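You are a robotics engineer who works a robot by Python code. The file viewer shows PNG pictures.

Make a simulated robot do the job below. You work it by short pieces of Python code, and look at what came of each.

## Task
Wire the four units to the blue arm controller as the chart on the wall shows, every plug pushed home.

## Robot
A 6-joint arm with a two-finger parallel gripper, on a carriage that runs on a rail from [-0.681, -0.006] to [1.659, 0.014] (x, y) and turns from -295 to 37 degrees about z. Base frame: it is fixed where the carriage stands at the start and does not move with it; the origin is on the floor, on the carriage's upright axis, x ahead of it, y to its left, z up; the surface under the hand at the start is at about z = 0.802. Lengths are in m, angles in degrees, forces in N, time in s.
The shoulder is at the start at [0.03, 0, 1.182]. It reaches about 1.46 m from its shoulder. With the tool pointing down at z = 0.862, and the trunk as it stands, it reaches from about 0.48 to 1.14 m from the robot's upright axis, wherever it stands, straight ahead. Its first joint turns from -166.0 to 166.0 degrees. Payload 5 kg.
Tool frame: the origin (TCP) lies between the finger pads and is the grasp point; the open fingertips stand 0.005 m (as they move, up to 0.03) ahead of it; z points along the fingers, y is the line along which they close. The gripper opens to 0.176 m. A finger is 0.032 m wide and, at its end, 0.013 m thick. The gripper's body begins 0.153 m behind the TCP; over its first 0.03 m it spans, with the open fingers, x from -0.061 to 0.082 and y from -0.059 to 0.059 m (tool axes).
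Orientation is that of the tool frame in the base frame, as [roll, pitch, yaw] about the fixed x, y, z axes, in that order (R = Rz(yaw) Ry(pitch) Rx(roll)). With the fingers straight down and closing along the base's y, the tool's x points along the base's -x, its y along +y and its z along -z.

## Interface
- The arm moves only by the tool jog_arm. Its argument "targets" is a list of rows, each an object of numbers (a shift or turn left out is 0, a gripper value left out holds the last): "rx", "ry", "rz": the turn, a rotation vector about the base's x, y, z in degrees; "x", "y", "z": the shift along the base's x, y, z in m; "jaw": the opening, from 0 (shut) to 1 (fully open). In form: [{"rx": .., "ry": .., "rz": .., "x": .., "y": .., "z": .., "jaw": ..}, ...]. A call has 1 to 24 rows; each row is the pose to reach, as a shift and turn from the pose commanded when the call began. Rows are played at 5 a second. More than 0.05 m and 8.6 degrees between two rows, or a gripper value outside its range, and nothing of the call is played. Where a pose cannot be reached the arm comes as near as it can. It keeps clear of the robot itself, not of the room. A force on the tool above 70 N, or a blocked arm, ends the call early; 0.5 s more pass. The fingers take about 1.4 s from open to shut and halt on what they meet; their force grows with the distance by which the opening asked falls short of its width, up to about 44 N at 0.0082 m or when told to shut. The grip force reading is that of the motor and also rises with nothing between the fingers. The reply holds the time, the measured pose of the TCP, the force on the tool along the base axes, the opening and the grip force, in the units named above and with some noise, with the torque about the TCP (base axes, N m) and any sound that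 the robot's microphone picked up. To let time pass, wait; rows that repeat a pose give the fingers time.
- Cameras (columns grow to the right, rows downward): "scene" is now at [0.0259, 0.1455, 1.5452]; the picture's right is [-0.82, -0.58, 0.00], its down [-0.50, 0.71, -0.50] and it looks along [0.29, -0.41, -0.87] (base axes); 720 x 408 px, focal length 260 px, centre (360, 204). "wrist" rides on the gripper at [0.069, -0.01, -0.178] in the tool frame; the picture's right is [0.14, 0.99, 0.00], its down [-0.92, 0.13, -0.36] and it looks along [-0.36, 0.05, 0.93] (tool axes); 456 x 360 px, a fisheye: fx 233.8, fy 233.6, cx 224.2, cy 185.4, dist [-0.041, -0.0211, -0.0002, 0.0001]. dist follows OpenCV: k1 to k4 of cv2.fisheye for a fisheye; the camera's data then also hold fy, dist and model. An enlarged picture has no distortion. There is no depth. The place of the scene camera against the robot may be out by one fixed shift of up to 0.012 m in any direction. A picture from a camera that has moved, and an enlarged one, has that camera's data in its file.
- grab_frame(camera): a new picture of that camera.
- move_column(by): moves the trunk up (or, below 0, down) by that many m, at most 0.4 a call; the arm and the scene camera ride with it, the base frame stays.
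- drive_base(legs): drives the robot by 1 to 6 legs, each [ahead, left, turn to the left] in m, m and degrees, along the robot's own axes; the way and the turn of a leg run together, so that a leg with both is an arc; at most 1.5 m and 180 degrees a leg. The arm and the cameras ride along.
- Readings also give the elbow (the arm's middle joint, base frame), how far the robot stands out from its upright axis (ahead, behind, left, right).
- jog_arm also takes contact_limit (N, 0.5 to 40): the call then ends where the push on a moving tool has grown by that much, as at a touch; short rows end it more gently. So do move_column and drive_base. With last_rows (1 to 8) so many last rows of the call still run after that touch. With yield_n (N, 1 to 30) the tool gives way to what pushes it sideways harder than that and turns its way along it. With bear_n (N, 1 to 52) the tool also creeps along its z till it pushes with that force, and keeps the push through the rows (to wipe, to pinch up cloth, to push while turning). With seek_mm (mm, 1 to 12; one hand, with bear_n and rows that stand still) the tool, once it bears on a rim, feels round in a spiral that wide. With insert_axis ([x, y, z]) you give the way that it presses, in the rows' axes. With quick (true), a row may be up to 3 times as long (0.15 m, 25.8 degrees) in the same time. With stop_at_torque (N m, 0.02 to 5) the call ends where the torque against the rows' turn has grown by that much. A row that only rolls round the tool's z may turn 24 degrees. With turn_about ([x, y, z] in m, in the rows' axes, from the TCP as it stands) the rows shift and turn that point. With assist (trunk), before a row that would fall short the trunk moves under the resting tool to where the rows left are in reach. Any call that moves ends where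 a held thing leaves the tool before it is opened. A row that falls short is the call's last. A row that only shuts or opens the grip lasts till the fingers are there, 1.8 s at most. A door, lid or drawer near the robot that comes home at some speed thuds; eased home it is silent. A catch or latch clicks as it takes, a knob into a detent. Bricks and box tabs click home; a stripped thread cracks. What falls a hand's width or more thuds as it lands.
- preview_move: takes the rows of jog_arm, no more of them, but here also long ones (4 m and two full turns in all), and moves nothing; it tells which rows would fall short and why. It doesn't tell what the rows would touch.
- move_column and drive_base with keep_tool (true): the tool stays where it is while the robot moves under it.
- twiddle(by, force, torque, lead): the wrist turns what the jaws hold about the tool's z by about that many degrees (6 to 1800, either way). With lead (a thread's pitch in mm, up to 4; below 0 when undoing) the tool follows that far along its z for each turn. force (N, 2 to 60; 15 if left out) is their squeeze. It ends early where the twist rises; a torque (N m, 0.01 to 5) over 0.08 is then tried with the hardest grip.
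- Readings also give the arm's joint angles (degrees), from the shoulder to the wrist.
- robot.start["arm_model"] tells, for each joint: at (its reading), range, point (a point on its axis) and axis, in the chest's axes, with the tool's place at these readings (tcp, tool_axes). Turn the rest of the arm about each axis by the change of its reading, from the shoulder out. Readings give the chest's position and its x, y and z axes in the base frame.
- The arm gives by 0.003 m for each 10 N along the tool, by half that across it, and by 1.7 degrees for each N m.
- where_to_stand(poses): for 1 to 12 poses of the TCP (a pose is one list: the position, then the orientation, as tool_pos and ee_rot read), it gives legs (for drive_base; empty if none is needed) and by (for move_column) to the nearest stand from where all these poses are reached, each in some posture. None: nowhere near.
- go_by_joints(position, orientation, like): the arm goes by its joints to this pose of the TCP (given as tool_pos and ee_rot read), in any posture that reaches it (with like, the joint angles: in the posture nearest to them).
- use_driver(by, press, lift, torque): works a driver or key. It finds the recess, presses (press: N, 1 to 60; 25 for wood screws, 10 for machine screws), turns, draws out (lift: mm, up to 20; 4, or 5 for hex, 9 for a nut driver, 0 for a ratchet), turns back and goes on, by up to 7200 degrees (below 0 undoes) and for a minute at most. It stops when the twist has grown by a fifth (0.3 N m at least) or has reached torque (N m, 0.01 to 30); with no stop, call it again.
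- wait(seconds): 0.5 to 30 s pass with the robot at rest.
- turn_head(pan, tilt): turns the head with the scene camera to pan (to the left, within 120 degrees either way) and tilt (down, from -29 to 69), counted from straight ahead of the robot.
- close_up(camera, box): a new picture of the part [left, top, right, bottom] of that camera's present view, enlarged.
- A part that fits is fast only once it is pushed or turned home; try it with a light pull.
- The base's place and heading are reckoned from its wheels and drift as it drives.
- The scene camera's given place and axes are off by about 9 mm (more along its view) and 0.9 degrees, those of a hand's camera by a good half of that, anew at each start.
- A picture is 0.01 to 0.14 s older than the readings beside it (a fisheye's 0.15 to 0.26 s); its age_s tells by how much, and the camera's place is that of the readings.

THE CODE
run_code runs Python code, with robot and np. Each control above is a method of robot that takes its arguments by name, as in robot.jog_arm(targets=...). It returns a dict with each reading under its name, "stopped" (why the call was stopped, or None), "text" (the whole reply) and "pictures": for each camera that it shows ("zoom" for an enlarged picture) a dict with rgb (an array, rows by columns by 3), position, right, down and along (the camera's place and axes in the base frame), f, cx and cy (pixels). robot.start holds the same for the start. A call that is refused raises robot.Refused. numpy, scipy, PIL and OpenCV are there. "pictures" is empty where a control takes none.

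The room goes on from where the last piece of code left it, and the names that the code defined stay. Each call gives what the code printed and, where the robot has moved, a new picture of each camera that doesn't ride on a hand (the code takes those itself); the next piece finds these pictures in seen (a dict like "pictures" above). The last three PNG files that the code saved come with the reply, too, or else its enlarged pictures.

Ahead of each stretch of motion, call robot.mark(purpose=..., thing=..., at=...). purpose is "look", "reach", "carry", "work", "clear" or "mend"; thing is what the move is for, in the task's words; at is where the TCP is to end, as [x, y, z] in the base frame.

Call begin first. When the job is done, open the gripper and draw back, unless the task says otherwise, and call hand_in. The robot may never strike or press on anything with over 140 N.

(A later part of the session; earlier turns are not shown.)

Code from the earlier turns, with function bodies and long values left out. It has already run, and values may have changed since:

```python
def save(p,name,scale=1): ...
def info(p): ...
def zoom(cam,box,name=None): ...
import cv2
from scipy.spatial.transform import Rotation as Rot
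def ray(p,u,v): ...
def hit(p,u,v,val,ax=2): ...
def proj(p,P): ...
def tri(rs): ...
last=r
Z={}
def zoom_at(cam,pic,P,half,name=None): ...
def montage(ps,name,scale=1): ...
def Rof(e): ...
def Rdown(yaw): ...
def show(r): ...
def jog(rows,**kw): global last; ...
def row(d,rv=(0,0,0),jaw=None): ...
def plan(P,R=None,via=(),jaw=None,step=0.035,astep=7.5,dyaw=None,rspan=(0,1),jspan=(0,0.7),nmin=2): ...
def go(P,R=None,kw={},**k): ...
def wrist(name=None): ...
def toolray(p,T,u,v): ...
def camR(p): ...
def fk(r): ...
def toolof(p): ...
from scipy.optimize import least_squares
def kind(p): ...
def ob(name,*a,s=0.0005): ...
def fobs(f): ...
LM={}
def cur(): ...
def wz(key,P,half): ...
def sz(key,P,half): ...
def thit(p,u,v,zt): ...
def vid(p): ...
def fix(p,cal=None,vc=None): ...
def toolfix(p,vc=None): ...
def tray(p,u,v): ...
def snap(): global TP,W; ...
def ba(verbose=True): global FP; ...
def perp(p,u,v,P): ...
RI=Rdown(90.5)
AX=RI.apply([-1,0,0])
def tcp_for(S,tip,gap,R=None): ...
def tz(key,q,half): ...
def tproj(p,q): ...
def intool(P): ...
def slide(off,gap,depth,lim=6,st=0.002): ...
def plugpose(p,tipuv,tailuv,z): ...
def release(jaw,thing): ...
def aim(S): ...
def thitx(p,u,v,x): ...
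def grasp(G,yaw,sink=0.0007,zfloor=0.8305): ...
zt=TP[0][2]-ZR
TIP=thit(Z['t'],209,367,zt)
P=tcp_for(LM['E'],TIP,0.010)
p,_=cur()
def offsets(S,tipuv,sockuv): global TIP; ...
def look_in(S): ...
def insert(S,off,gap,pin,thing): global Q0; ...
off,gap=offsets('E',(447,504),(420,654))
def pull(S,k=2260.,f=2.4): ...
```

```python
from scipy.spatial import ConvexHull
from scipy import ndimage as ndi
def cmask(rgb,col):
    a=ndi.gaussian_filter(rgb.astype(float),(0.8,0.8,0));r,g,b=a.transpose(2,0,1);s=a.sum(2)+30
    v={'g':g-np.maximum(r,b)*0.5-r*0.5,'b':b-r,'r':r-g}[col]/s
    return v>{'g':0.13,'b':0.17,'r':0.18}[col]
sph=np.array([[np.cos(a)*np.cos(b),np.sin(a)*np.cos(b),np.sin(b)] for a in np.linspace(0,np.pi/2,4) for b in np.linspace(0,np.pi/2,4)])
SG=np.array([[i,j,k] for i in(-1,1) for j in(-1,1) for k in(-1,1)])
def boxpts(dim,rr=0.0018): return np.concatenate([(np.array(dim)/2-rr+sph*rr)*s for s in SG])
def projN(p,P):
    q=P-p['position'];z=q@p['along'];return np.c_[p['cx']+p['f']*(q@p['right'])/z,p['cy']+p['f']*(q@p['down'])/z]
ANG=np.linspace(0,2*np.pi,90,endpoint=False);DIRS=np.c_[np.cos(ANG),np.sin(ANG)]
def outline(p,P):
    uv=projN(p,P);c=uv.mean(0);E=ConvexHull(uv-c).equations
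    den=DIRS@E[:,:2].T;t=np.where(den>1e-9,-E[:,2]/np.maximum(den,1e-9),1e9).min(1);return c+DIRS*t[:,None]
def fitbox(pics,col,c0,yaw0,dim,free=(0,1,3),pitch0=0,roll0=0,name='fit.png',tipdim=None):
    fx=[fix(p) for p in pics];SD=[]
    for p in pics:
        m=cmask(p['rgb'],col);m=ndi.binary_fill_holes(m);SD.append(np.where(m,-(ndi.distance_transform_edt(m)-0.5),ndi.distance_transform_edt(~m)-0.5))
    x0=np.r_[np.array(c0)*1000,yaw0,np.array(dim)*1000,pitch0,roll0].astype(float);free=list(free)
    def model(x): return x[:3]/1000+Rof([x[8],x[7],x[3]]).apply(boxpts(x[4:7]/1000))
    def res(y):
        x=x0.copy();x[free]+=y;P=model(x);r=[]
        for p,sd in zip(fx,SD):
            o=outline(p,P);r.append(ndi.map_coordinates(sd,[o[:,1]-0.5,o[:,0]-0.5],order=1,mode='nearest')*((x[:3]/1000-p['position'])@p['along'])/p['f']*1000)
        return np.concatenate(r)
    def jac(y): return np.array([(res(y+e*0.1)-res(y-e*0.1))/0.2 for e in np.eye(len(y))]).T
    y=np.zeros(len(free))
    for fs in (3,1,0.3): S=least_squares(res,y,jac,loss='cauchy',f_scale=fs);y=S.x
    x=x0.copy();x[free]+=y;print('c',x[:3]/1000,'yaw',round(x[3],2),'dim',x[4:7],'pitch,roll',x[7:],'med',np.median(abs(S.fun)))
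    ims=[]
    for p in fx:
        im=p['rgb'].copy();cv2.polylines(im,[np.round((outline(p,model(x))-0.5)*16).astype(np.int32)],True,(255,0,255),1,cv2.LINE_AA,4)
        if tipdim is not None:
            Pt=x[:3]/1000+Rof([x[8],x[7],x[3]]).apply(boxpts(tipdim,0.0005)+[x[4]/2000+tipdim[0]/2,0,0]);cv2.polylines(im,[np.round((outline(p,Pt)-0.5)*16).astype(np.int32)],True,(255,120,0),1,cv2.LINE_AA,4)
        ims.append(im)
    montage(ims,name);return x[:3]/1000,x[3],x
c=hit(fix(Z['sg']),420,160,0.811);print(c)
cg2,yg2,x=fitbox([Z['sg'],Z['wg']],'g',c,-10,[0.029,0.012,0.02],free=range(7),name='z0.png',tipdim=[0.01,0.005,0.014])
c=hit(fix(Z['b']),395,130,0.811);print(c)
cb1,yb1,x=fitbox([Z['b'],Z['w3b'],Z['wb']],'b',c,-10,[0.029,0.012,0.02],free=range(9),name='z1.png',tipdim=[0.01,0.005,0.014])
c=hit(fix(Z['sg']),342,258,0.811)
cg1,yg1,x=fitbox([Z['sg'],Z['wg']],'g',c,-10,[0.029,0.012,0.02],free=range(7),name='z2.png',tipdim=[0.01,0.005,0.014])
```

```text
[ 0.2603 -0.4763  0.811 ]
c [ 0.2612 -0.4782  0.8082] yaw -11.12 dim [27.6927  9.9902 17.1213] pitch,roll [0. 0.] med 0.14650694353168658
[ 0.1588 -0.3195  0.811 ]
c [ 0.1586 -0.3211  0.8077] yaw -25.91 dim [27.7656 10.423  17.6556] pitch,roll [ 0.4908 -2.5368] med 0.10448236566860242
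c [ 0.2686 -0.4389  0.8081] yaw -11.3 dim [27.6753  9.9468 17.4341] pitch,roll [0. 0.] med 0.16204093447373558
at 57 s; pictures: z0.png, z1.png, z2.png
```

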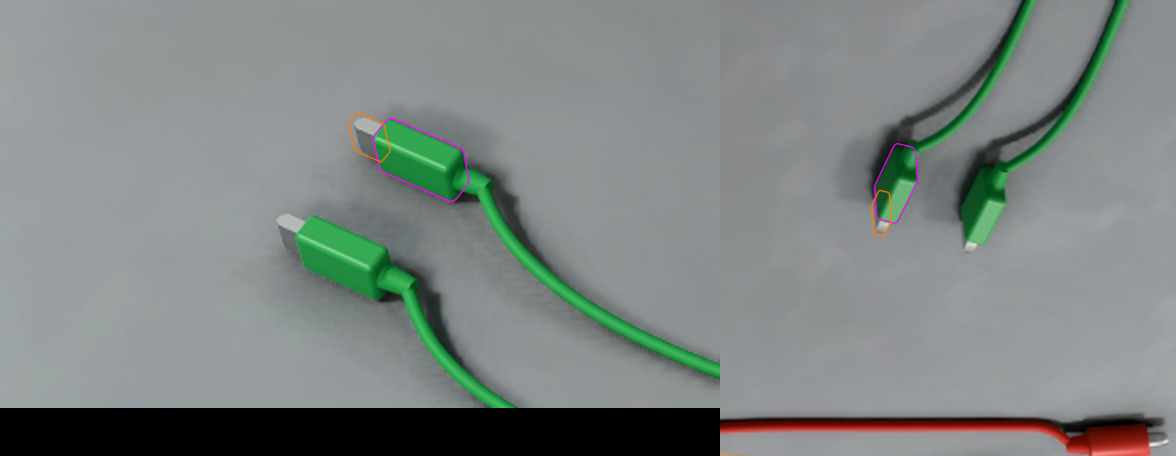

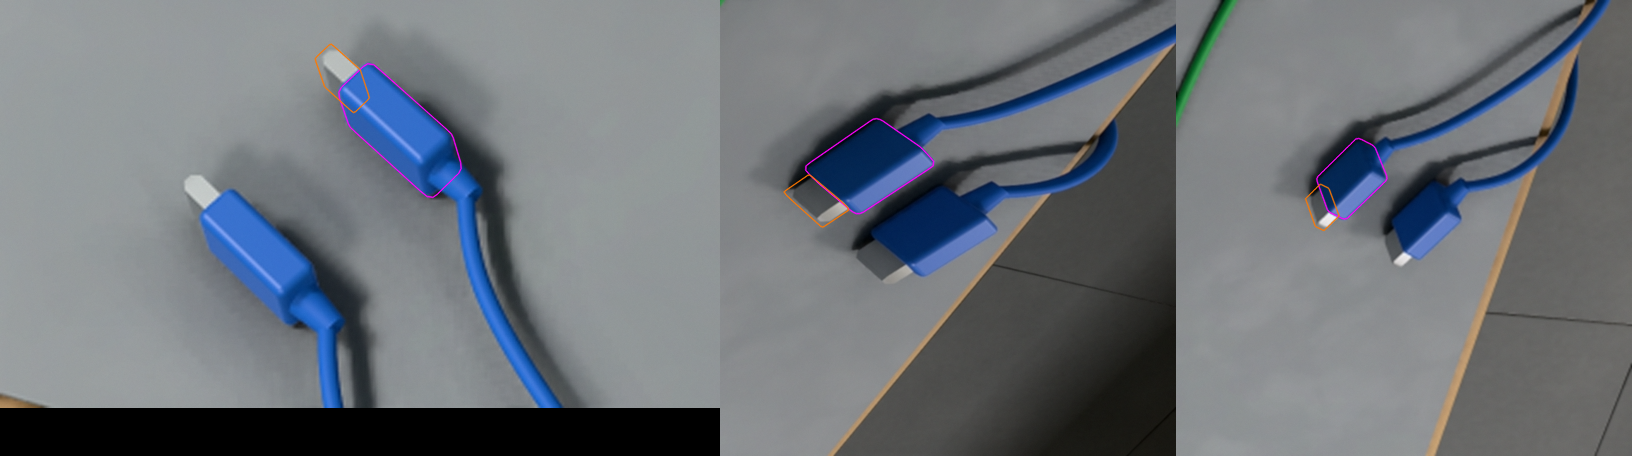

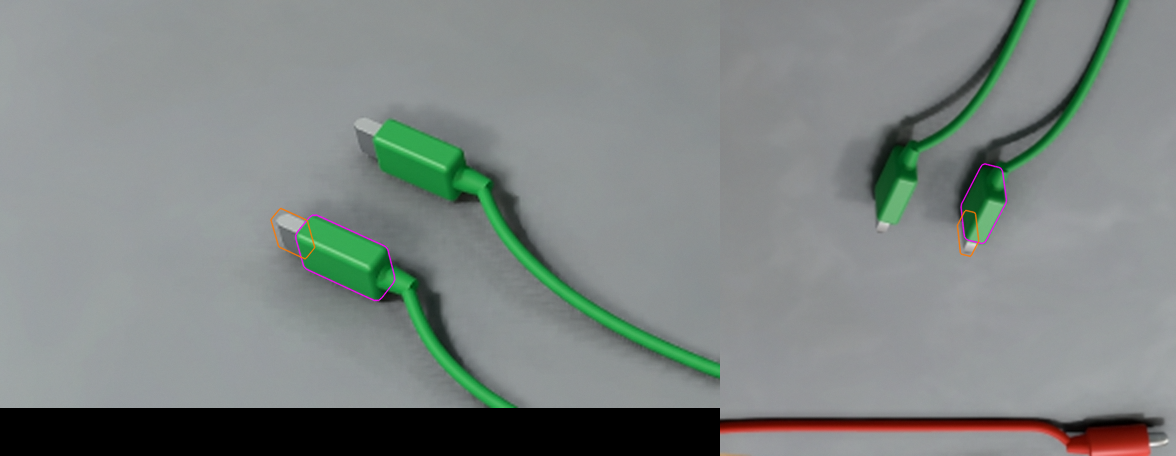

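```python
ZT=0.8002
EDGE=[0.0278,0.0101,0.0175];FLAT=[0.0278,0.0175,0.0101]
def axes(yaw): a=np.radians(yaw); return np.array([np.cos(a),np.sin(a),0]),np.array([-np.sin(a),np.cos(a),0])
release(0.032,'yellow plug in port E');snap()
d,n=axes(yg2);P=cg2-d*0.0075-n*0.007;P[2]=0.8425
robot.mark(purpose='reach',thing='green lead, first plug',at=P.tolist())
p,_=cur()
go(P,Rdown(yg2+180),via=[p+[0,0.015,0.12],P+[0,0,0.09],P+[0,0,0.06]],rspan=(0.12,0.8),step=0.04)
snap();wz('t',cg2,35);sz('t2',cg2,30)
c,y,x=fitbox([Z['t']],'g',[cg2[0],cg2[1],ZT+0.00875],yg2,EDGE,name='z0.png',tipdim=[0.009,0.0045,0.012]);save(Z['t2'],'z1.png');print(intool(c))
```

```text
t 58.2 pos [-0.0398, -0.6777, 0.8636] rot [-180.0, 0.2, 90.6] F [0.0, -0.7, -0.1] T [0.0, 0.0, 0.01] open 0.0321 ff 0.1  
   > mean force: [-0.14, -0.28, -0.01]
   > joints allow a turn about the tool's z of: [150.0, -190.0]
tool [-0.0405 -0.6783  0.8636] [179.9624   0.2106  90.6125] spread [0.0013 0.0013 0.    ]
rows 19
t 62.4 pos [0.2518, -0.4819, 0.8436] rot [179.7, -0.2, 169.1] F [0.3, 1.2, -0.2] T [0.01, 0.02, -0.03] open 0.0321 ff 0.2  
   > joints allow a turn about the tool's z of: [200.0, -140.0]
tool [ 0.2521 -0.4825  0.8422] [179.792   -0.2536 169.104 ] spread [0.0009 0.0009 0.0025]
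c [ 0.2603 -0.4784  0.809 ] yaw -10.95 dim [27.8 10.1 17.5] pitch,roll [0. 0.] med 0.11977631633994204
[-0.0074  0.0054  0.0332]
at 62 s; pictures: scene, z0.png, z1.png
```

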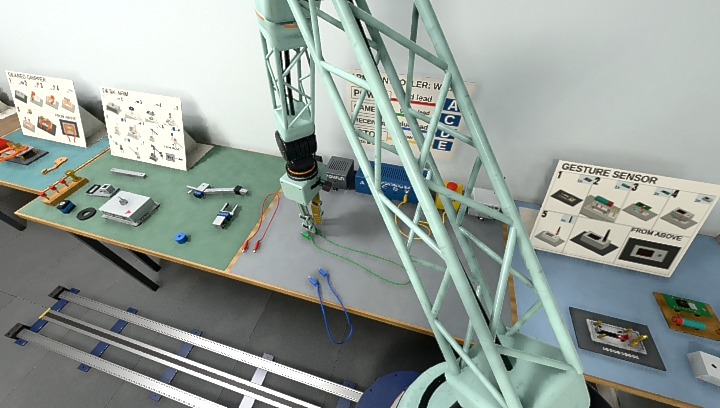

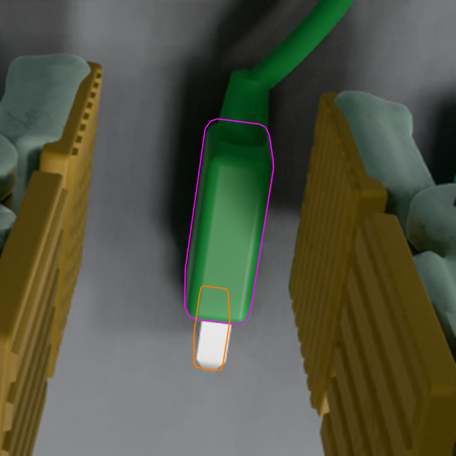

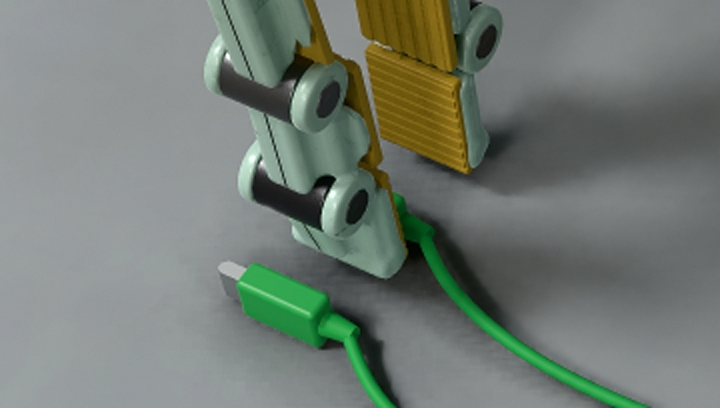

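```python
def tipover(dirn,clear,thing,push=0.013):
    dirn=np.array(dirn);S=[(clear,0),(clear+0.003,0.0015),(clear+0.0065,0.0024),(clear+0.010,0.0026),(clear+push,0.0022)]
    robot.mark(purpose='work',thing=thing,at=(cur()[0]+dirn*S[-1][0]+[0,0,S[-1][1]]).tolist())
    return jog([row(dirn*a+[0,0,b]) for a,b in S])
d,n=axes(y)
tipover(-n,0.0056,'green plug: tip it flat to match the slot')
snap();c2=c-n*0.014;c2[2]=ZT+0.00505;wz('t',c2,35);sz('t2',c2,30)
c,y,x=fitbox([Z['t']],'g',c2,y,FLAT,name='z0.png',tipdim=[0.009,0.012,0.0045]);save(Z['t2'],'z1.png');print(intool(c))
```

```text
t 63.8 pos [0.2483, -0.4993, 0.8451] rot [179.6, -0.2, 169.0] F [0.3, -0.4, 0.2] T [0.02, 0.01, -0.02] open 0.0321 ff 0.0  
   > joints allow a turn about the tool's z of: [200.0, -140.0]
tool [ 0.2488 -0.5003  0.8447] [179.7222  -0.2294 169.0251] spread [0.0012 0.0015 0.0006]
c [ 0.2603 -0.4908  0.8053] yaw 6.53 dim [27.8 17.5 10.1] pitch,roll [0. 0.] med 2.4603321615969964
[-0.0097  0.0113  0.0395]
at 64 s; pictures: scene, z0.png, z1.png
```

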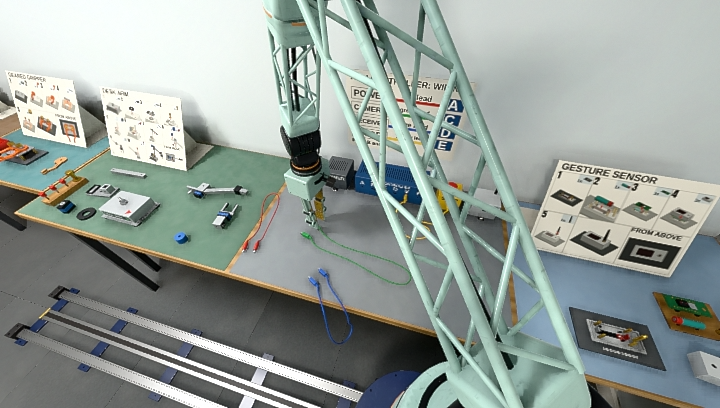

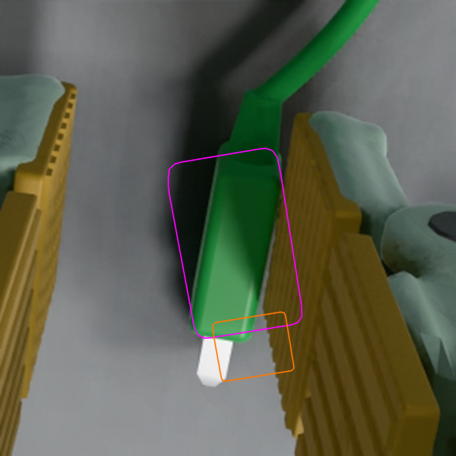

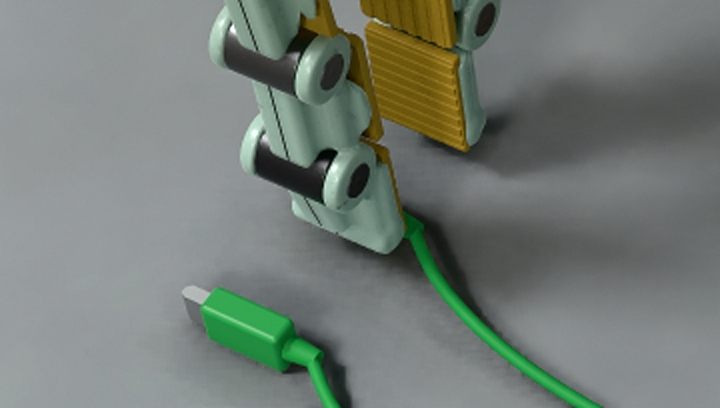

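```python
c0=c2.copy();c0[2]=ZT+0.009
c,y,x=fitbox([Z['t']],'g',c0,-11,EDGE,free=(0,1,3,8),name='z0.png',tipdim=[0.009,0.0045,0.012]);print(intool(c))
wz('t3',c,20);save(Z['t3'],'z1.png',2)
save(W,'w.png',2)
```

```text
c [ 0.2579 -0.491   0.8092] yaw -12.33 dim [27.8 10.1 17.5] pitch,roll [0.     2.6759] med 0.06325519197877284
[-0.0073  0.0106  0.0355]
at 64 s; pictures: z0.png, z1.png, w.png
```

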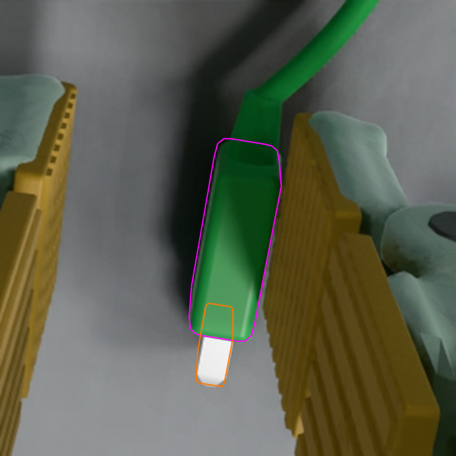

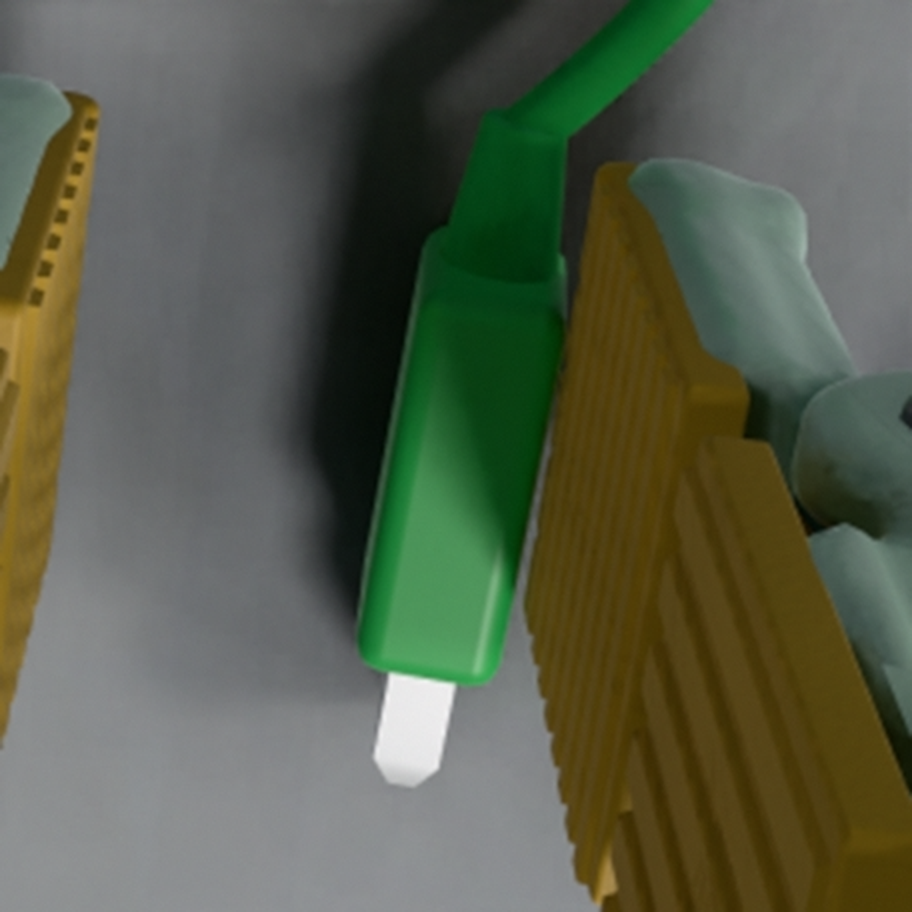

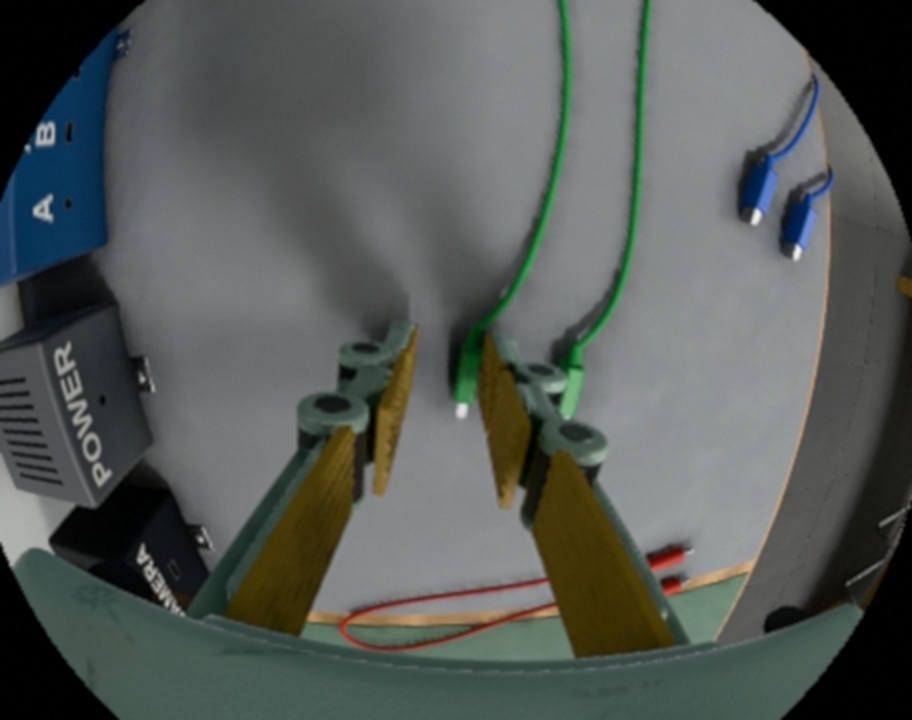

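```python
def roll_start(c,y,jaw=0.032,e=0.0008,z=0.852):
    d,n=axes(y);P=np.array(c)-d*0.007+n*(jaw/2-e);P[2]=z;return P
P=roll_start(c,y);p,_=cur()
robot.mark(purpose='mend',thing='green plug: slid instead of tipping, roll it flat from the top',at=P.tolist())
go(P,Rdown(y+180),via=[p+[0,0.002,0.009]],step=0.012)
snap();wz('t',c,35);sz('t2',c,30)
c,y,x=fitbox([Z['t']],'g',c,y,EDGE,name='z0.png',tipdim=[0.009,0.0045,0.012]);save(Z['t2'],'z1.png');print(intool(c))
```

```text
rows 4
t 64.9 pos [0.2534, -0.4741, 0.8541] rot [-179.9, 0.0, 167.9] F [-0.1, 1.4, 0.4] T [-0.05, 0.01, -0.01] open 0.0321 ff 0.0  
   > joints allow a turn about the tool's z of: [200.0, -140.0]
tool [ 0.2536 -0.475   0.8539] [-179.866    -0.019   167.9405] spread [0.0006 0.0015 0.0006]
c [ 0.2576 -0.4902  0.8092] yaw -12.7 dim [27.8 10.1 17.5] pitch,roll [0. 0.] med 0.36925374654389775
[-0.0071 -0.0138  0.0447]
at 65 s; pictures: scene, z0.png, z1.png
```

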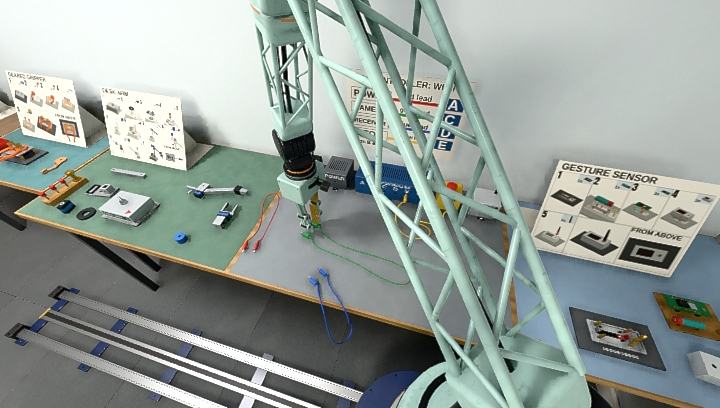

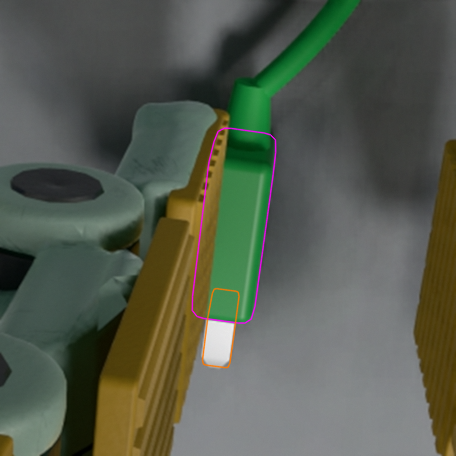

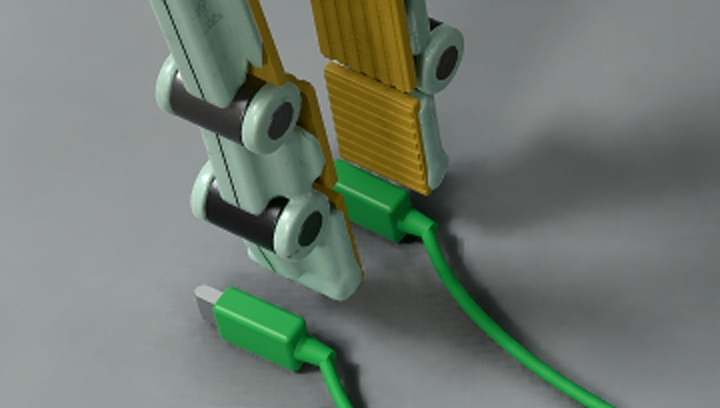

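```python
d,n=axes(y)
r=jog([row(n*0.0014+[0,0,-h]) for h in (0.002,0.0035,0.005,0.0065,0.008,0.0095)],contact_limit=3)
snap();wz('t',c,30);sz('t2',c,22);montage([Z['t'],Z['t2']],'z0.png',1.3);print(intool(c))
```

```text
t 66.3 pos [0.2543, -0.472, 0.8484] rot [-180.0, 0.0, 167.9] F [0.1, 0.3, -0.1] T [-0.03, -0.02, -0.03] open 0.0321 ff 0.0 STOP stopped in row 5: the force on the tool changed by as much as was asked; the commanded pose now lies on the row's line, as far along as the tool got
   > joints allow a turn about the tool's z of: [200.0, -140.0]
   > stopped in row 5: the force on the tool changed by as much as was asked; the commanded pose now lies on the row's line, as far along as the tool got
tool [ 0.2543 -0.4731  0.8476] [179.9965  -0.0283 167.8885] spread [0.0011 0.0019 0.0016]
[-0.0068 -0.016   0.0384]
at 66 s; pictures: scene, z0.png
```

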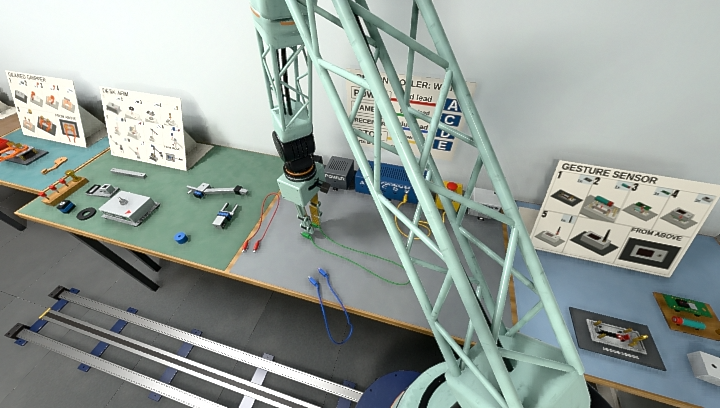

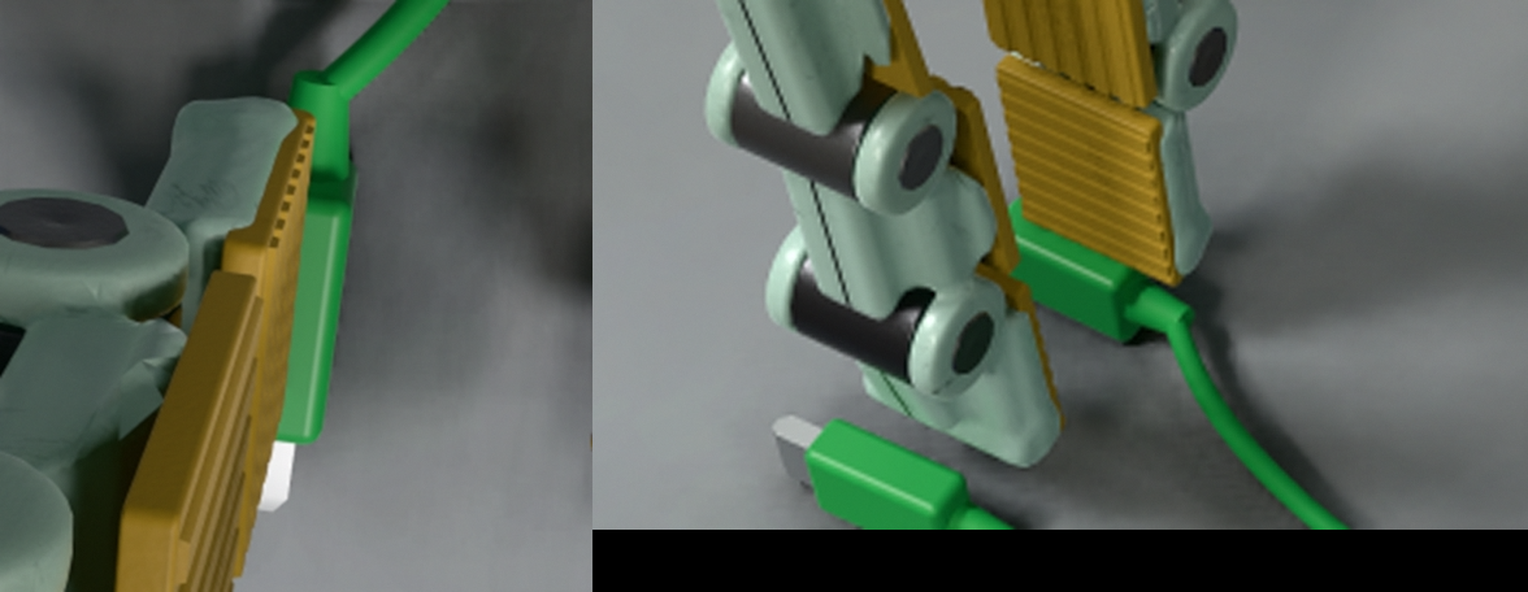

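```python
def arc(th):
    ph=np.radians(th-14.4);R=0.01807-(0.0012+0.0018*th/65)
    return 0.0045+R*np.sin(ph),R*np.cos(ph)-0.0175
def arcrows(u,ths,th0=None):
    a0=np.array(arc(th0)) if th0 is not None else np.zeros(2);out=[]
    for t in ths:
        a=np.array(arc(t))-a0;out.append(row(u*a[0]+[0,0,a[1]]))
    return out
robot.mark(purpose='work',thing='green plug: roll it flat to match the slot',at=(TP[0]-n*0.016+[0,0,-0.008]).tolist())
r=jog(arcrows(-n,[0,10,20,30,40]))
snap();wz('t',c-n*0.008,30);sz('t2',c,22);montage([Z['t'],Z['t2']],'z0.png',1.3);save(W,'w.png',1.5)
```

```text
t 67.5 pos [0.2511, -0.4835, 0.8462] rot [-179.9, 0.0, 167.9] F [-1.9, -3.1, 4.1] T [-0.12, -0.01, -0.03] open 0.0325 ff 0.9  
   > joints allow a turn about the tool's z of: [200.0, -140.0]
tool [ 0.2519 -0.4844  0.846 ] [-179.9147   -0.0008  167.8746] spread [0.0017 0.0013 0.0004]
at 68 s; pictures: scene, z0.png, w.png
```

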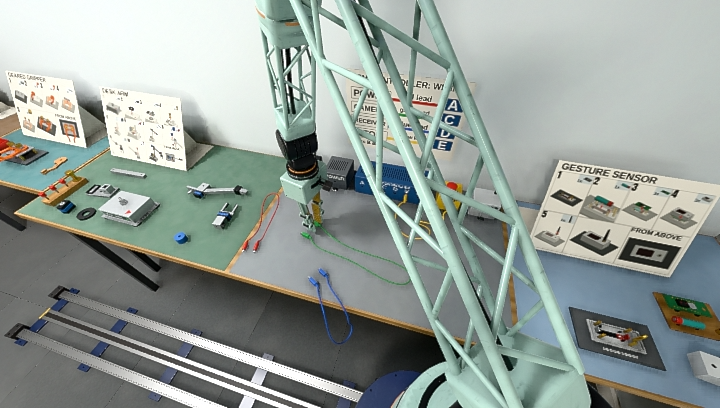

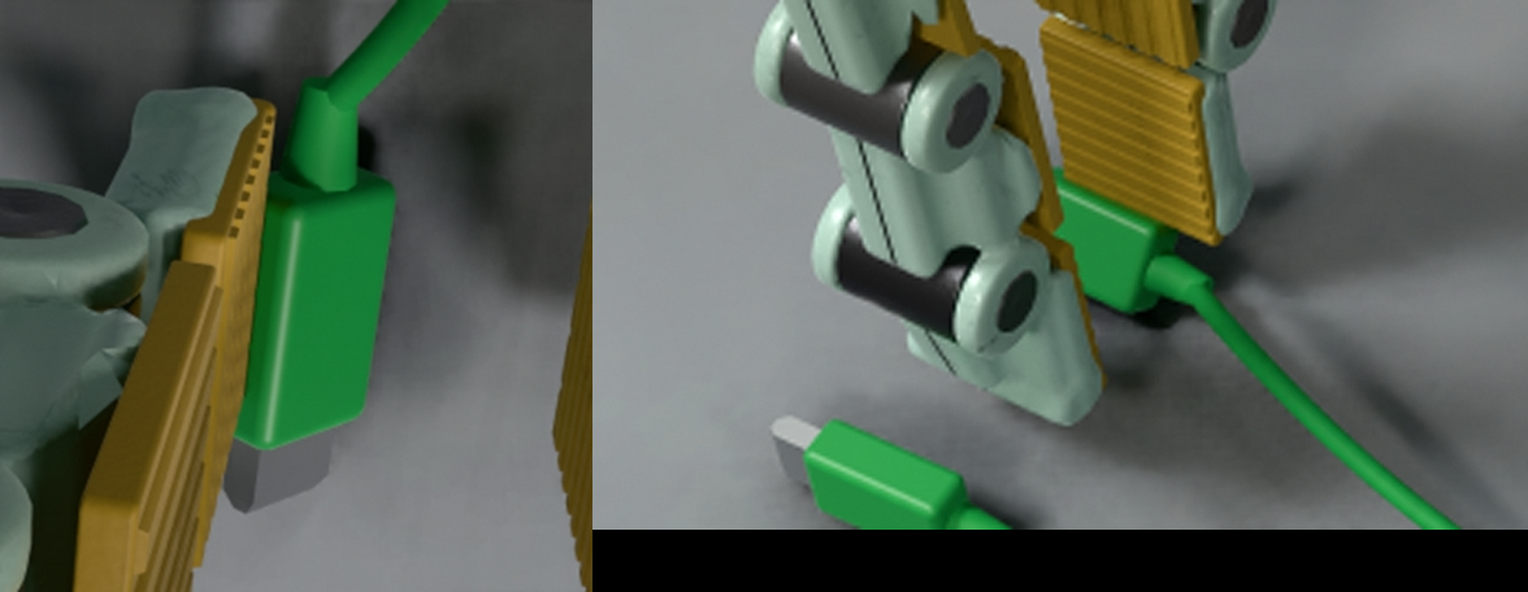

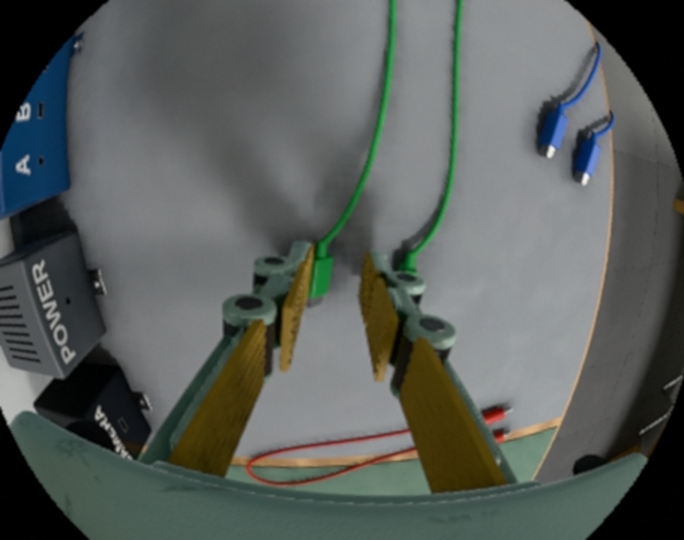

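```python
def arc(th):
    ph=np.radians(th-14.4);R=0.01807-(0.0012+0.0018*min(th,65)/65)
    return 0.0045+R*np.sin(ph),R*np.cos(ph)-0.0175
r=jog(arcrows(-n,[50,60,70,80,88],40))
snap();c2=c-n*0.011;c2[2]=ZT+0.00505;wz('t',c2,30);sz('t2',c-d*0.03,35);save(W,'w.png',1.5)
c3,y3,x=fitbox([Z['t']],'g',c2,y,FLAT,free=(0,1,3,8),name='z0.png',tipdim=[0.009,0.012,0.0045]);save(Z['t2'],'z1.png');print(intool(c3))
```

```text
t 69.0 pos [0.2496, -0.4918, 0.835] rot [179.9, -0.2, 167.7] F [-0.7, 0.5, -0.7] T [0.03, 0.06, 0.01] open 0.0318 ff 0.1  
   > joints allow a turn about the tool's z of: [200.0, -140.0]
tool [ 0.2501 -0.4925  0.8339] [179.904   -0.1093 167.8433] spread [0.0012 0.0013 0.0021]
c [ 0.2563 -0.5011  0.8053] yaw -9.64 dim [27.8 17.5 10.1] pitch,roll [0.     2.4074] med 7.889750372644608
[-0.0079 -0.0072  0.0286]
at 69 s; pictures: scene, w.png, z0.png, z1.png
```

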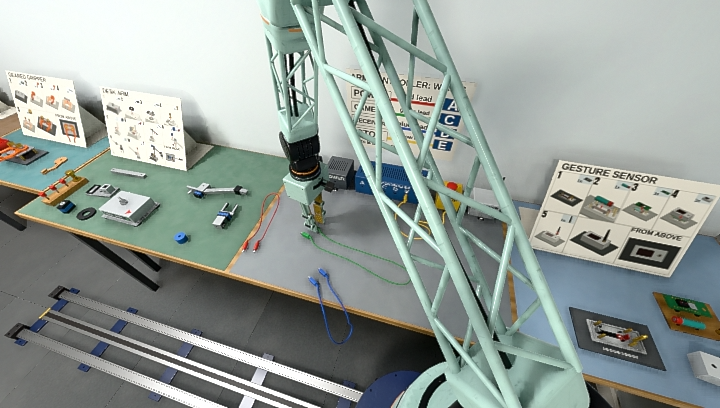

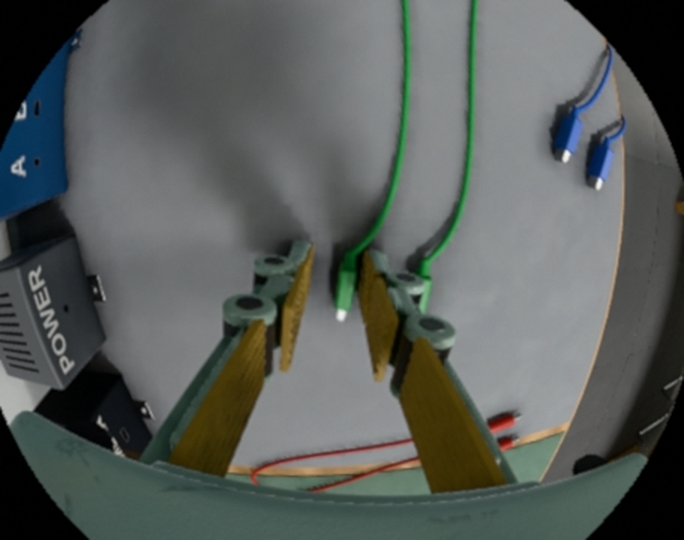

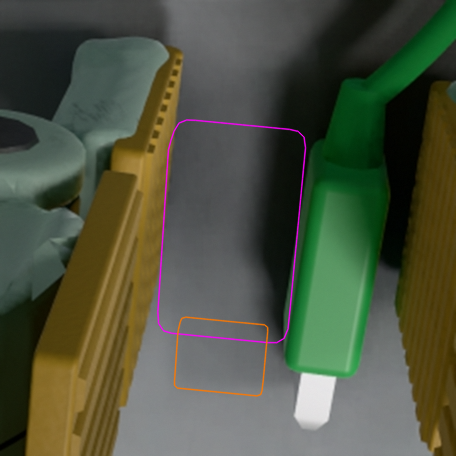

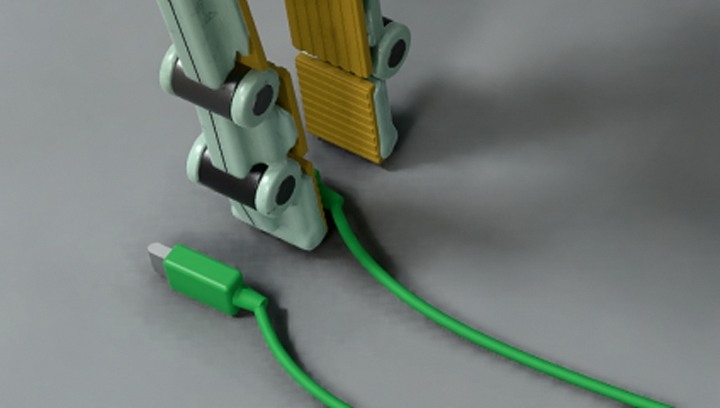

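```python
c0=TP[0]+TP[1].apply([-0.008,0.0075,0]);c0[2]=ZT+0.00875
c,y,x=fitbox([Z['t']],'g',c0,y,EDGE,name='z0.png');print(intool(c))
WR=0.0205;AL=22.;EDG=np.array([0,-WR/2,0.0298])
def Rtilt(y,al): d,n=axes(y);return Rot.from_rotvec(-np.radians(al)*d)*Rdown(y+180)
def edge_pose(c,y,e,h,al=AL):
    d,n=axes(y);E=np.array(c)-d*0.0075-n*e;E[2]=ZT+0.0005+h;R=Rtilt(y,al);return E-R.apply(EDG),R
P,R=edge_pose(c,y,0.0013,0.0175+0.005);p,_=cur();print(P-p)
robot.mark(purpose='mend',thing='green plug: sprang back on edge, roll it again and pinch it',at=P.tolist())
pl=plan(P,R,via=[p+[0,0,0.026],P+[0,-0.006,0.006]],jaw=WR,jspan=(0.4,0.9),rspan=(0.3,1),step=0.012)
for d_,r_,j in pl:
    Rr=r_*TP[1];dd,nn=axes(y)
    print([(round(float((p+d_+Rr.apply([0,s*j/2,0.03])-c)@nn*1000),1),round(float((p+d_+Rr.apply([0,s*j/2,0.03]))[2]-ZT)*1000,1)) for s in(-1,1)])
print(robot.preview_move(targets=[row(d_,np.degrees(r_.as_rotvec()),j) for d_,r_,j in pl])['text'])
```

```text
c [ 0.2591 -0.4877  0.809 ] yaw -13.2 dim [27.8 10.1 17.5] pitch,roll [0. 0.] med 0.10705903700609856
[-0.0078  0.0065  0.0249]
[0.0061 0.0254 0.0131]
[(-22.5, 5.0), (9.2, 5.1)]
[(-22.2, 9.0), (9.6, 9.1)]
[(-20.5, 15.5), (11.3, 15.6)]
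[(-17.1, 23.1), (12.2, 19.9)]
[(-10.8, 25.7), (15.2, 19.9)]
[(-5.5, 25.0), (17.2, 17.7)]
[(-2.2, 23.4), (17.5, 15.9)]
[(-1.4, 22.8), (17.6, 15.1)]
every row is in reach
at 69 s; pictures: scene, z0.png
```

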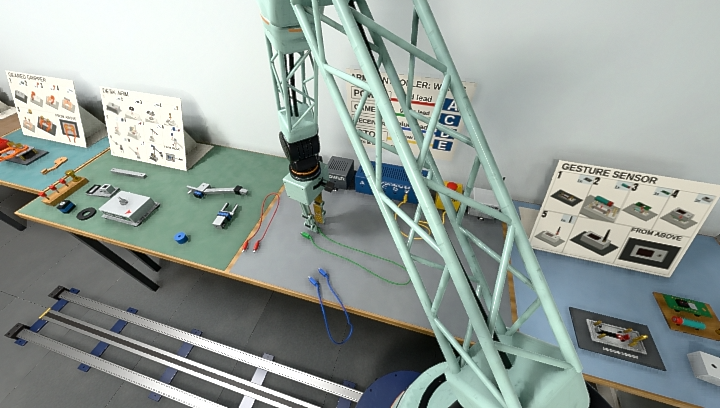

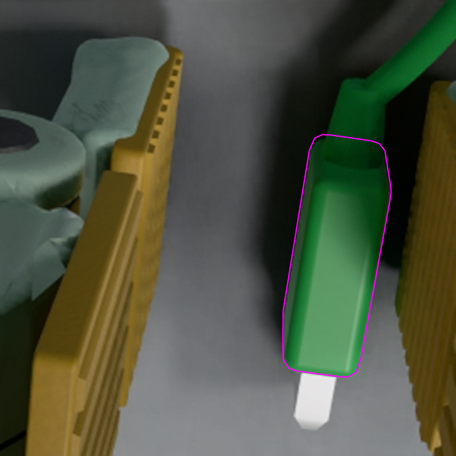

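```python
jog([row(d_,np.degrees(r_.as_rotvec()),j) for d_,r_,j in pl])
def edge_now(): return TP[0]+TP[1].apply([0,-last['opening']/2,0.0298])
snap();wz('t',c,30);sz('t2',c,25)
c_,y_,x=fitbox([Z['t']],'g',c,y,EDGE,name='z0.png',tipdim=[0.009,0.0045,0.012]);save(Z['t2'],'z1.png')
d,n=axes(y);E=edge_now();print('e',-(E-c)@n,-(E-c_)@n,'h',E[2]-ZT,'back',-(E-c)@d)
```

```text
t 71.4 pos [0.2562, -0.4675, 0.8477] rot [-158.1, 0.3, 166.7] F [0.3, -0.6, 0.5] T [-0.02, -0.02, 0.01] open 0.0209 ff 0.1  
   > joints allow a turn about the tool's z of: [110.0, -230.0]
tool [ 0.2555 -0.467   0.8478] [-158.0631    0.2456  166.6811] spread [0.0015 0.0011 0.0007]
c [ 0.2595 -0.4876  0.809 ] yaw -13.67 dim [27.8 10.1 17.5] pitch,roll [0. 0.] med 0.15312296432924072
e 0.0015596532516261418 0.0017283989730339112 h 0.023908693068112497 back 0.008102843045396034
at 71 s; pictures: scene, z0.png, z1.png
```

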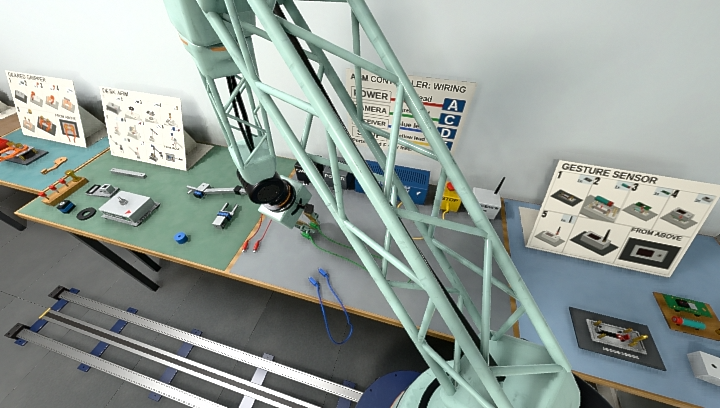

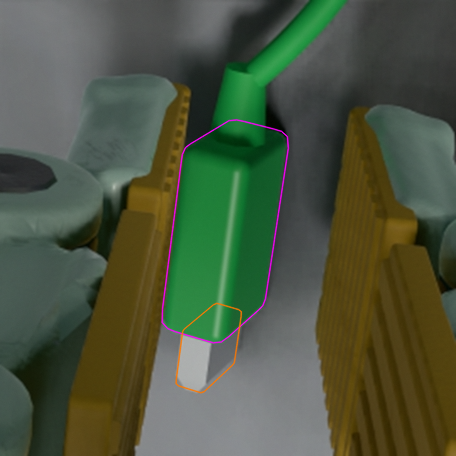

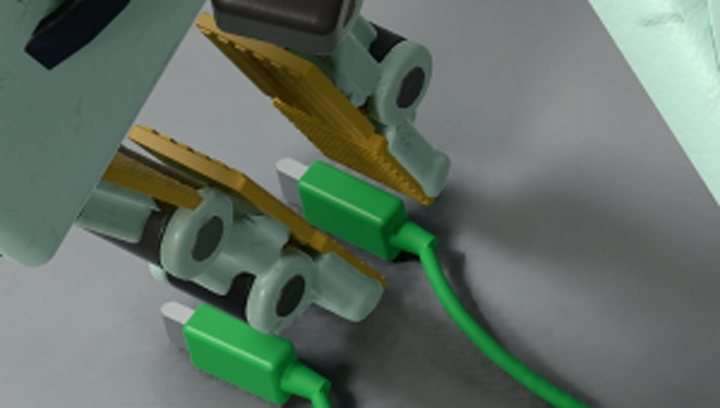

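```python
robot.mark(purpose='work',thing='green plug: roll it flat and pinch it',at=(TP[0]-n*0.016+[0,0,-0.012]).tolist())
r=jog([row(n*0.0005+[0,0,-h]) for h in (0.003,0.0045,0.006,0.0075,0.009,0.0105)],contact_limit=3)
snap();E=edge_now();print('e',-(E-c)@n,'h',E[2]-ZT);wz('r0',c,26)
def arc(th,e=0.0012):
    a=0.005-e;R0=np.hypot(a,0.0175);ph=np.radians(th)-np.arctan2(a,0.0175);R=R0-(0.0012+0.0006*min(th,60)/60)
    return a+R*np.sin(ph),R*np.cos(ph)-0.0175
r=jog(arcrows(-n,[0,12,24,36,48]))
snap();E=edge_now();print('e',-(E-c)@n,'h',E[2]-ZT)
def rolled(c,y,th):
    d,n=axes(y);pv=np.array(c)-n*0.00505;pv[2]=ZT;return pv+Rot.from_rotvec(np.radians(th)*d).apply(n*0.00505+[0,0,0.00875])
wz('r1',rolled(c,y,48),26);sz('t2',rolled(c,y,48),22)
c_,y_,x=fitbox([Z['r1'],Z['t2']],'g',rolled(c,y,48),y,EDGE,roll0=48,free=(0,1,2,3,8),name='z0.png',tipdim=[0.009,0.0045,0.012]);print(intool(c_))
montage([Z['r0'],Z['r1']],'z1.png',1.5)
```

```text
t 73.0 pos [0.2558, -0.4659, 0.8412] rot [-158.1, 0.3, 166.7] F [-0.8, 0.0, 0.5] T [-0.02, 0.03, -0.01] open 0.0205 ff 0.1 STOP stopped in row 5: the force on the tool changed by as much as was asked; the commanded pose now lies on the row's line, as far along as the tool got
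   > joints allow a turn about the tool's z of: [110.0, -240.0]
   > stopped in row 5: the force on the tool changed by as much as was asked; the commanded pose now lies on the row's line, as far along as the tool got
tool [ 0.2556 -0.4662  0.8405] [-158.0649    0.2241  166.7133] spread [0.0011 0.0008 0.0014]
e 0.0005435130683641649 h 0.01653343104636873
t 74.3 pos [0.2529, -0.4782, 0.8376] rot [-158.0, 0.2, 166.8] F [-1.0, -0.7, 0.5] T [-0.04, -0.03, 0.03] open 0.0205 ff 0.7  
   > joints allow a turn about the tool's z of: [110.0, -240.0]
tool [ 0.2534 -0.4794  0.8373] [-157.9741    0.2511  166.7695] spread [0.001  0.0019 0.0006]
e 0.013929896945289837 h 0.013303680765119896
c [ 0.2611 -0.4975  0.8033] yaw -13.15 dim [27.8 10.1 17.5] pitch,roll [ 0.     64.2994] med 0.25769107225317733
[-0.0115 -0.0019  0.0375]
at 74 s; pictures: scene, z0.png, z1.png
```

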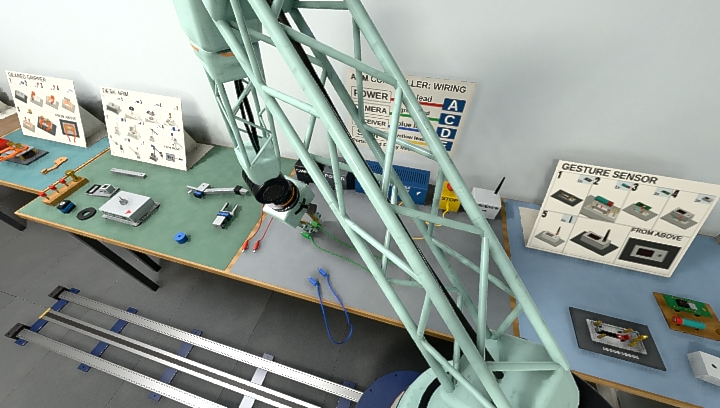

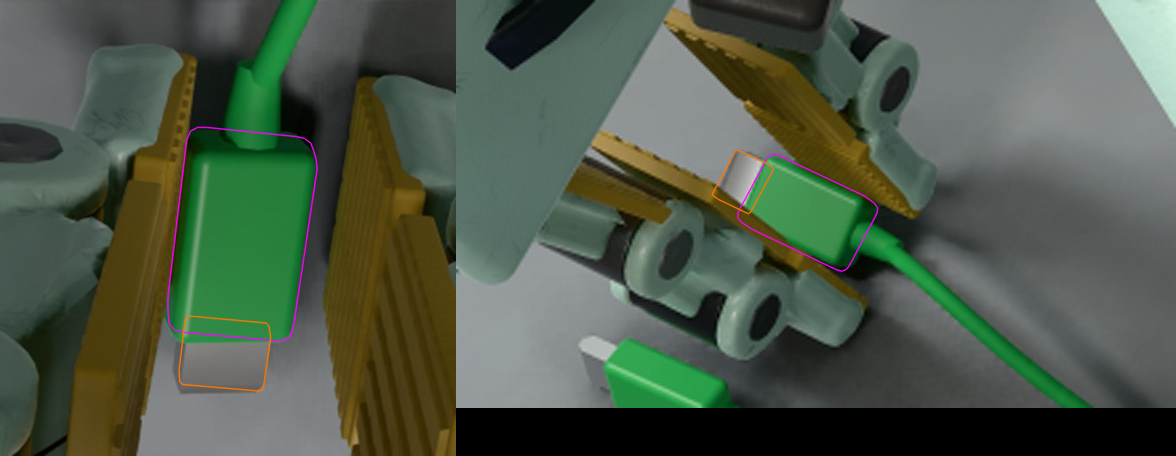

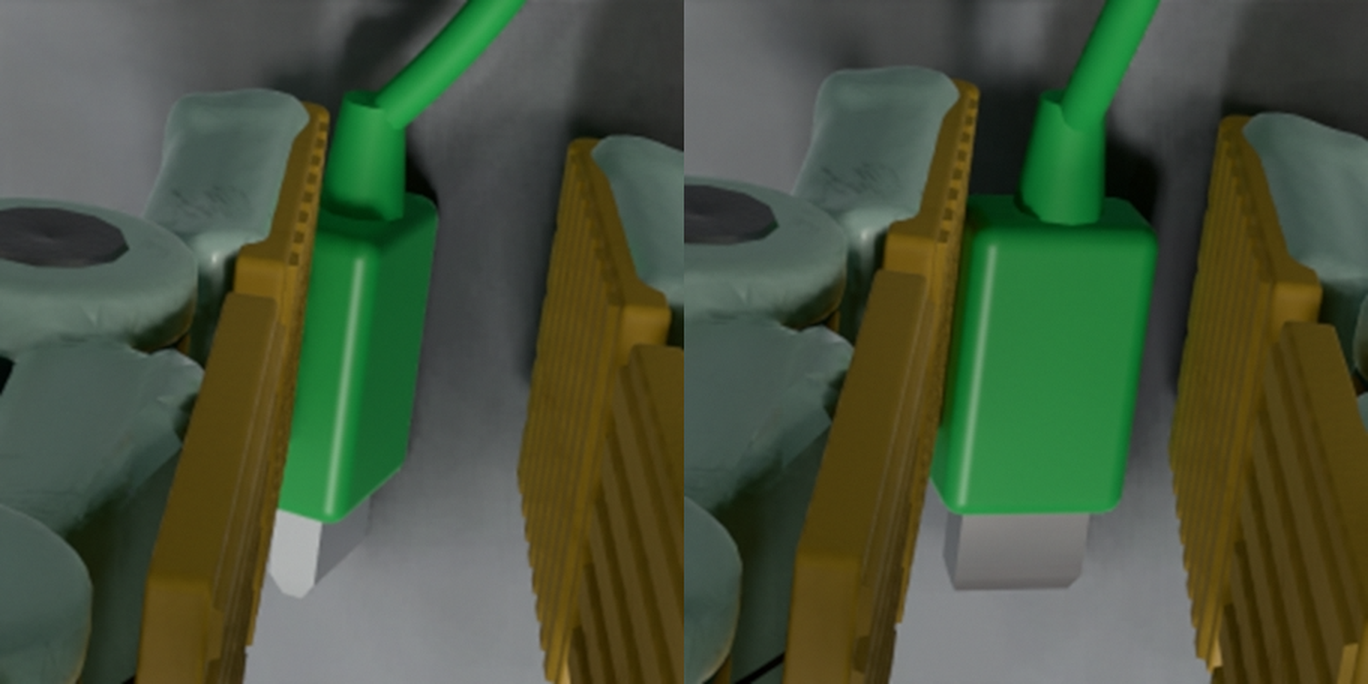

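```python
def wire(p,c,y,roll,pitch=0,dim=EDGE,tipdim=(0.009,0.0045,0.012),scale=2):
    q=fix(p);im=cv2.resize(p['rgb'],None,fx=scale,fy=scale,interpolation=cv2.INTER_CUBIC);R=Rof([roll,pitch,y])
    for dm,o,col in ((dim,0,(255,0,255)),(tipdim,dim[0]/2+tipdim[0]/2,(255,120,0))):
        V=projN(q,c+R.apply(SG*np.array(dm)/2+[o,0,0]))*scale
        for i in range(8):
            for j in range(i):
                if (SG[i]!=SG[j]).sum()==1: cv2.line(im,tuple(np.round(V[i]*16).astype(int)),tuple(np.round(V[j]*16).astype(int)),col,1,cv2.LINE_AA,4)
    return im
for a,b,xx in [((965,513),(1112,512),-0.022),((958,589),(1068,588),-0.031)]:
    A=thitx(Z['r1'],(a[0]-684)/1.5,a[1]/1.5,xx);B=thitx(Z['r1'],(b[0]-684)/1.5,b[1]/1.5,xx);print(A,B,90+np.degrees(np.arctan2(B[2]-A[2],B[1]-A[1])))
montage([wire(Z['r1'],rolled(c,y,t),y,t,scale=1.5) for t in (42,52)],'z0.png')
for t in (42,47,52):
    cc=rolled(c,y,t);R=Rof([t,0,y]);print(t,'K',intool(cc+R.apply([0,0.00505,-0.00875])),'NT',intool(cc+R.apply([0,0.00505,0.00875])))
```

```text
[-0.022  -0.0072  0.0241] [-0.022  0.006  0.028] 106.21043511935102
[-0.031  -0.0069  0.0268] [-0.031   0.0032  0.0296] 105.39064741865101
42 K [-0.0073  0.0074  0.0298] NT [-0.0074 -0.0083  0.0221]
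47 K [-0.0073  0.0066  0.0294] NT [-0.0074 -0.0097  0.0231]
52 K [-0.0073  0.0058  0.0291] NT [-0.0074 -0.0111  0.0243]
at 74 s; pictures: z0.png
```

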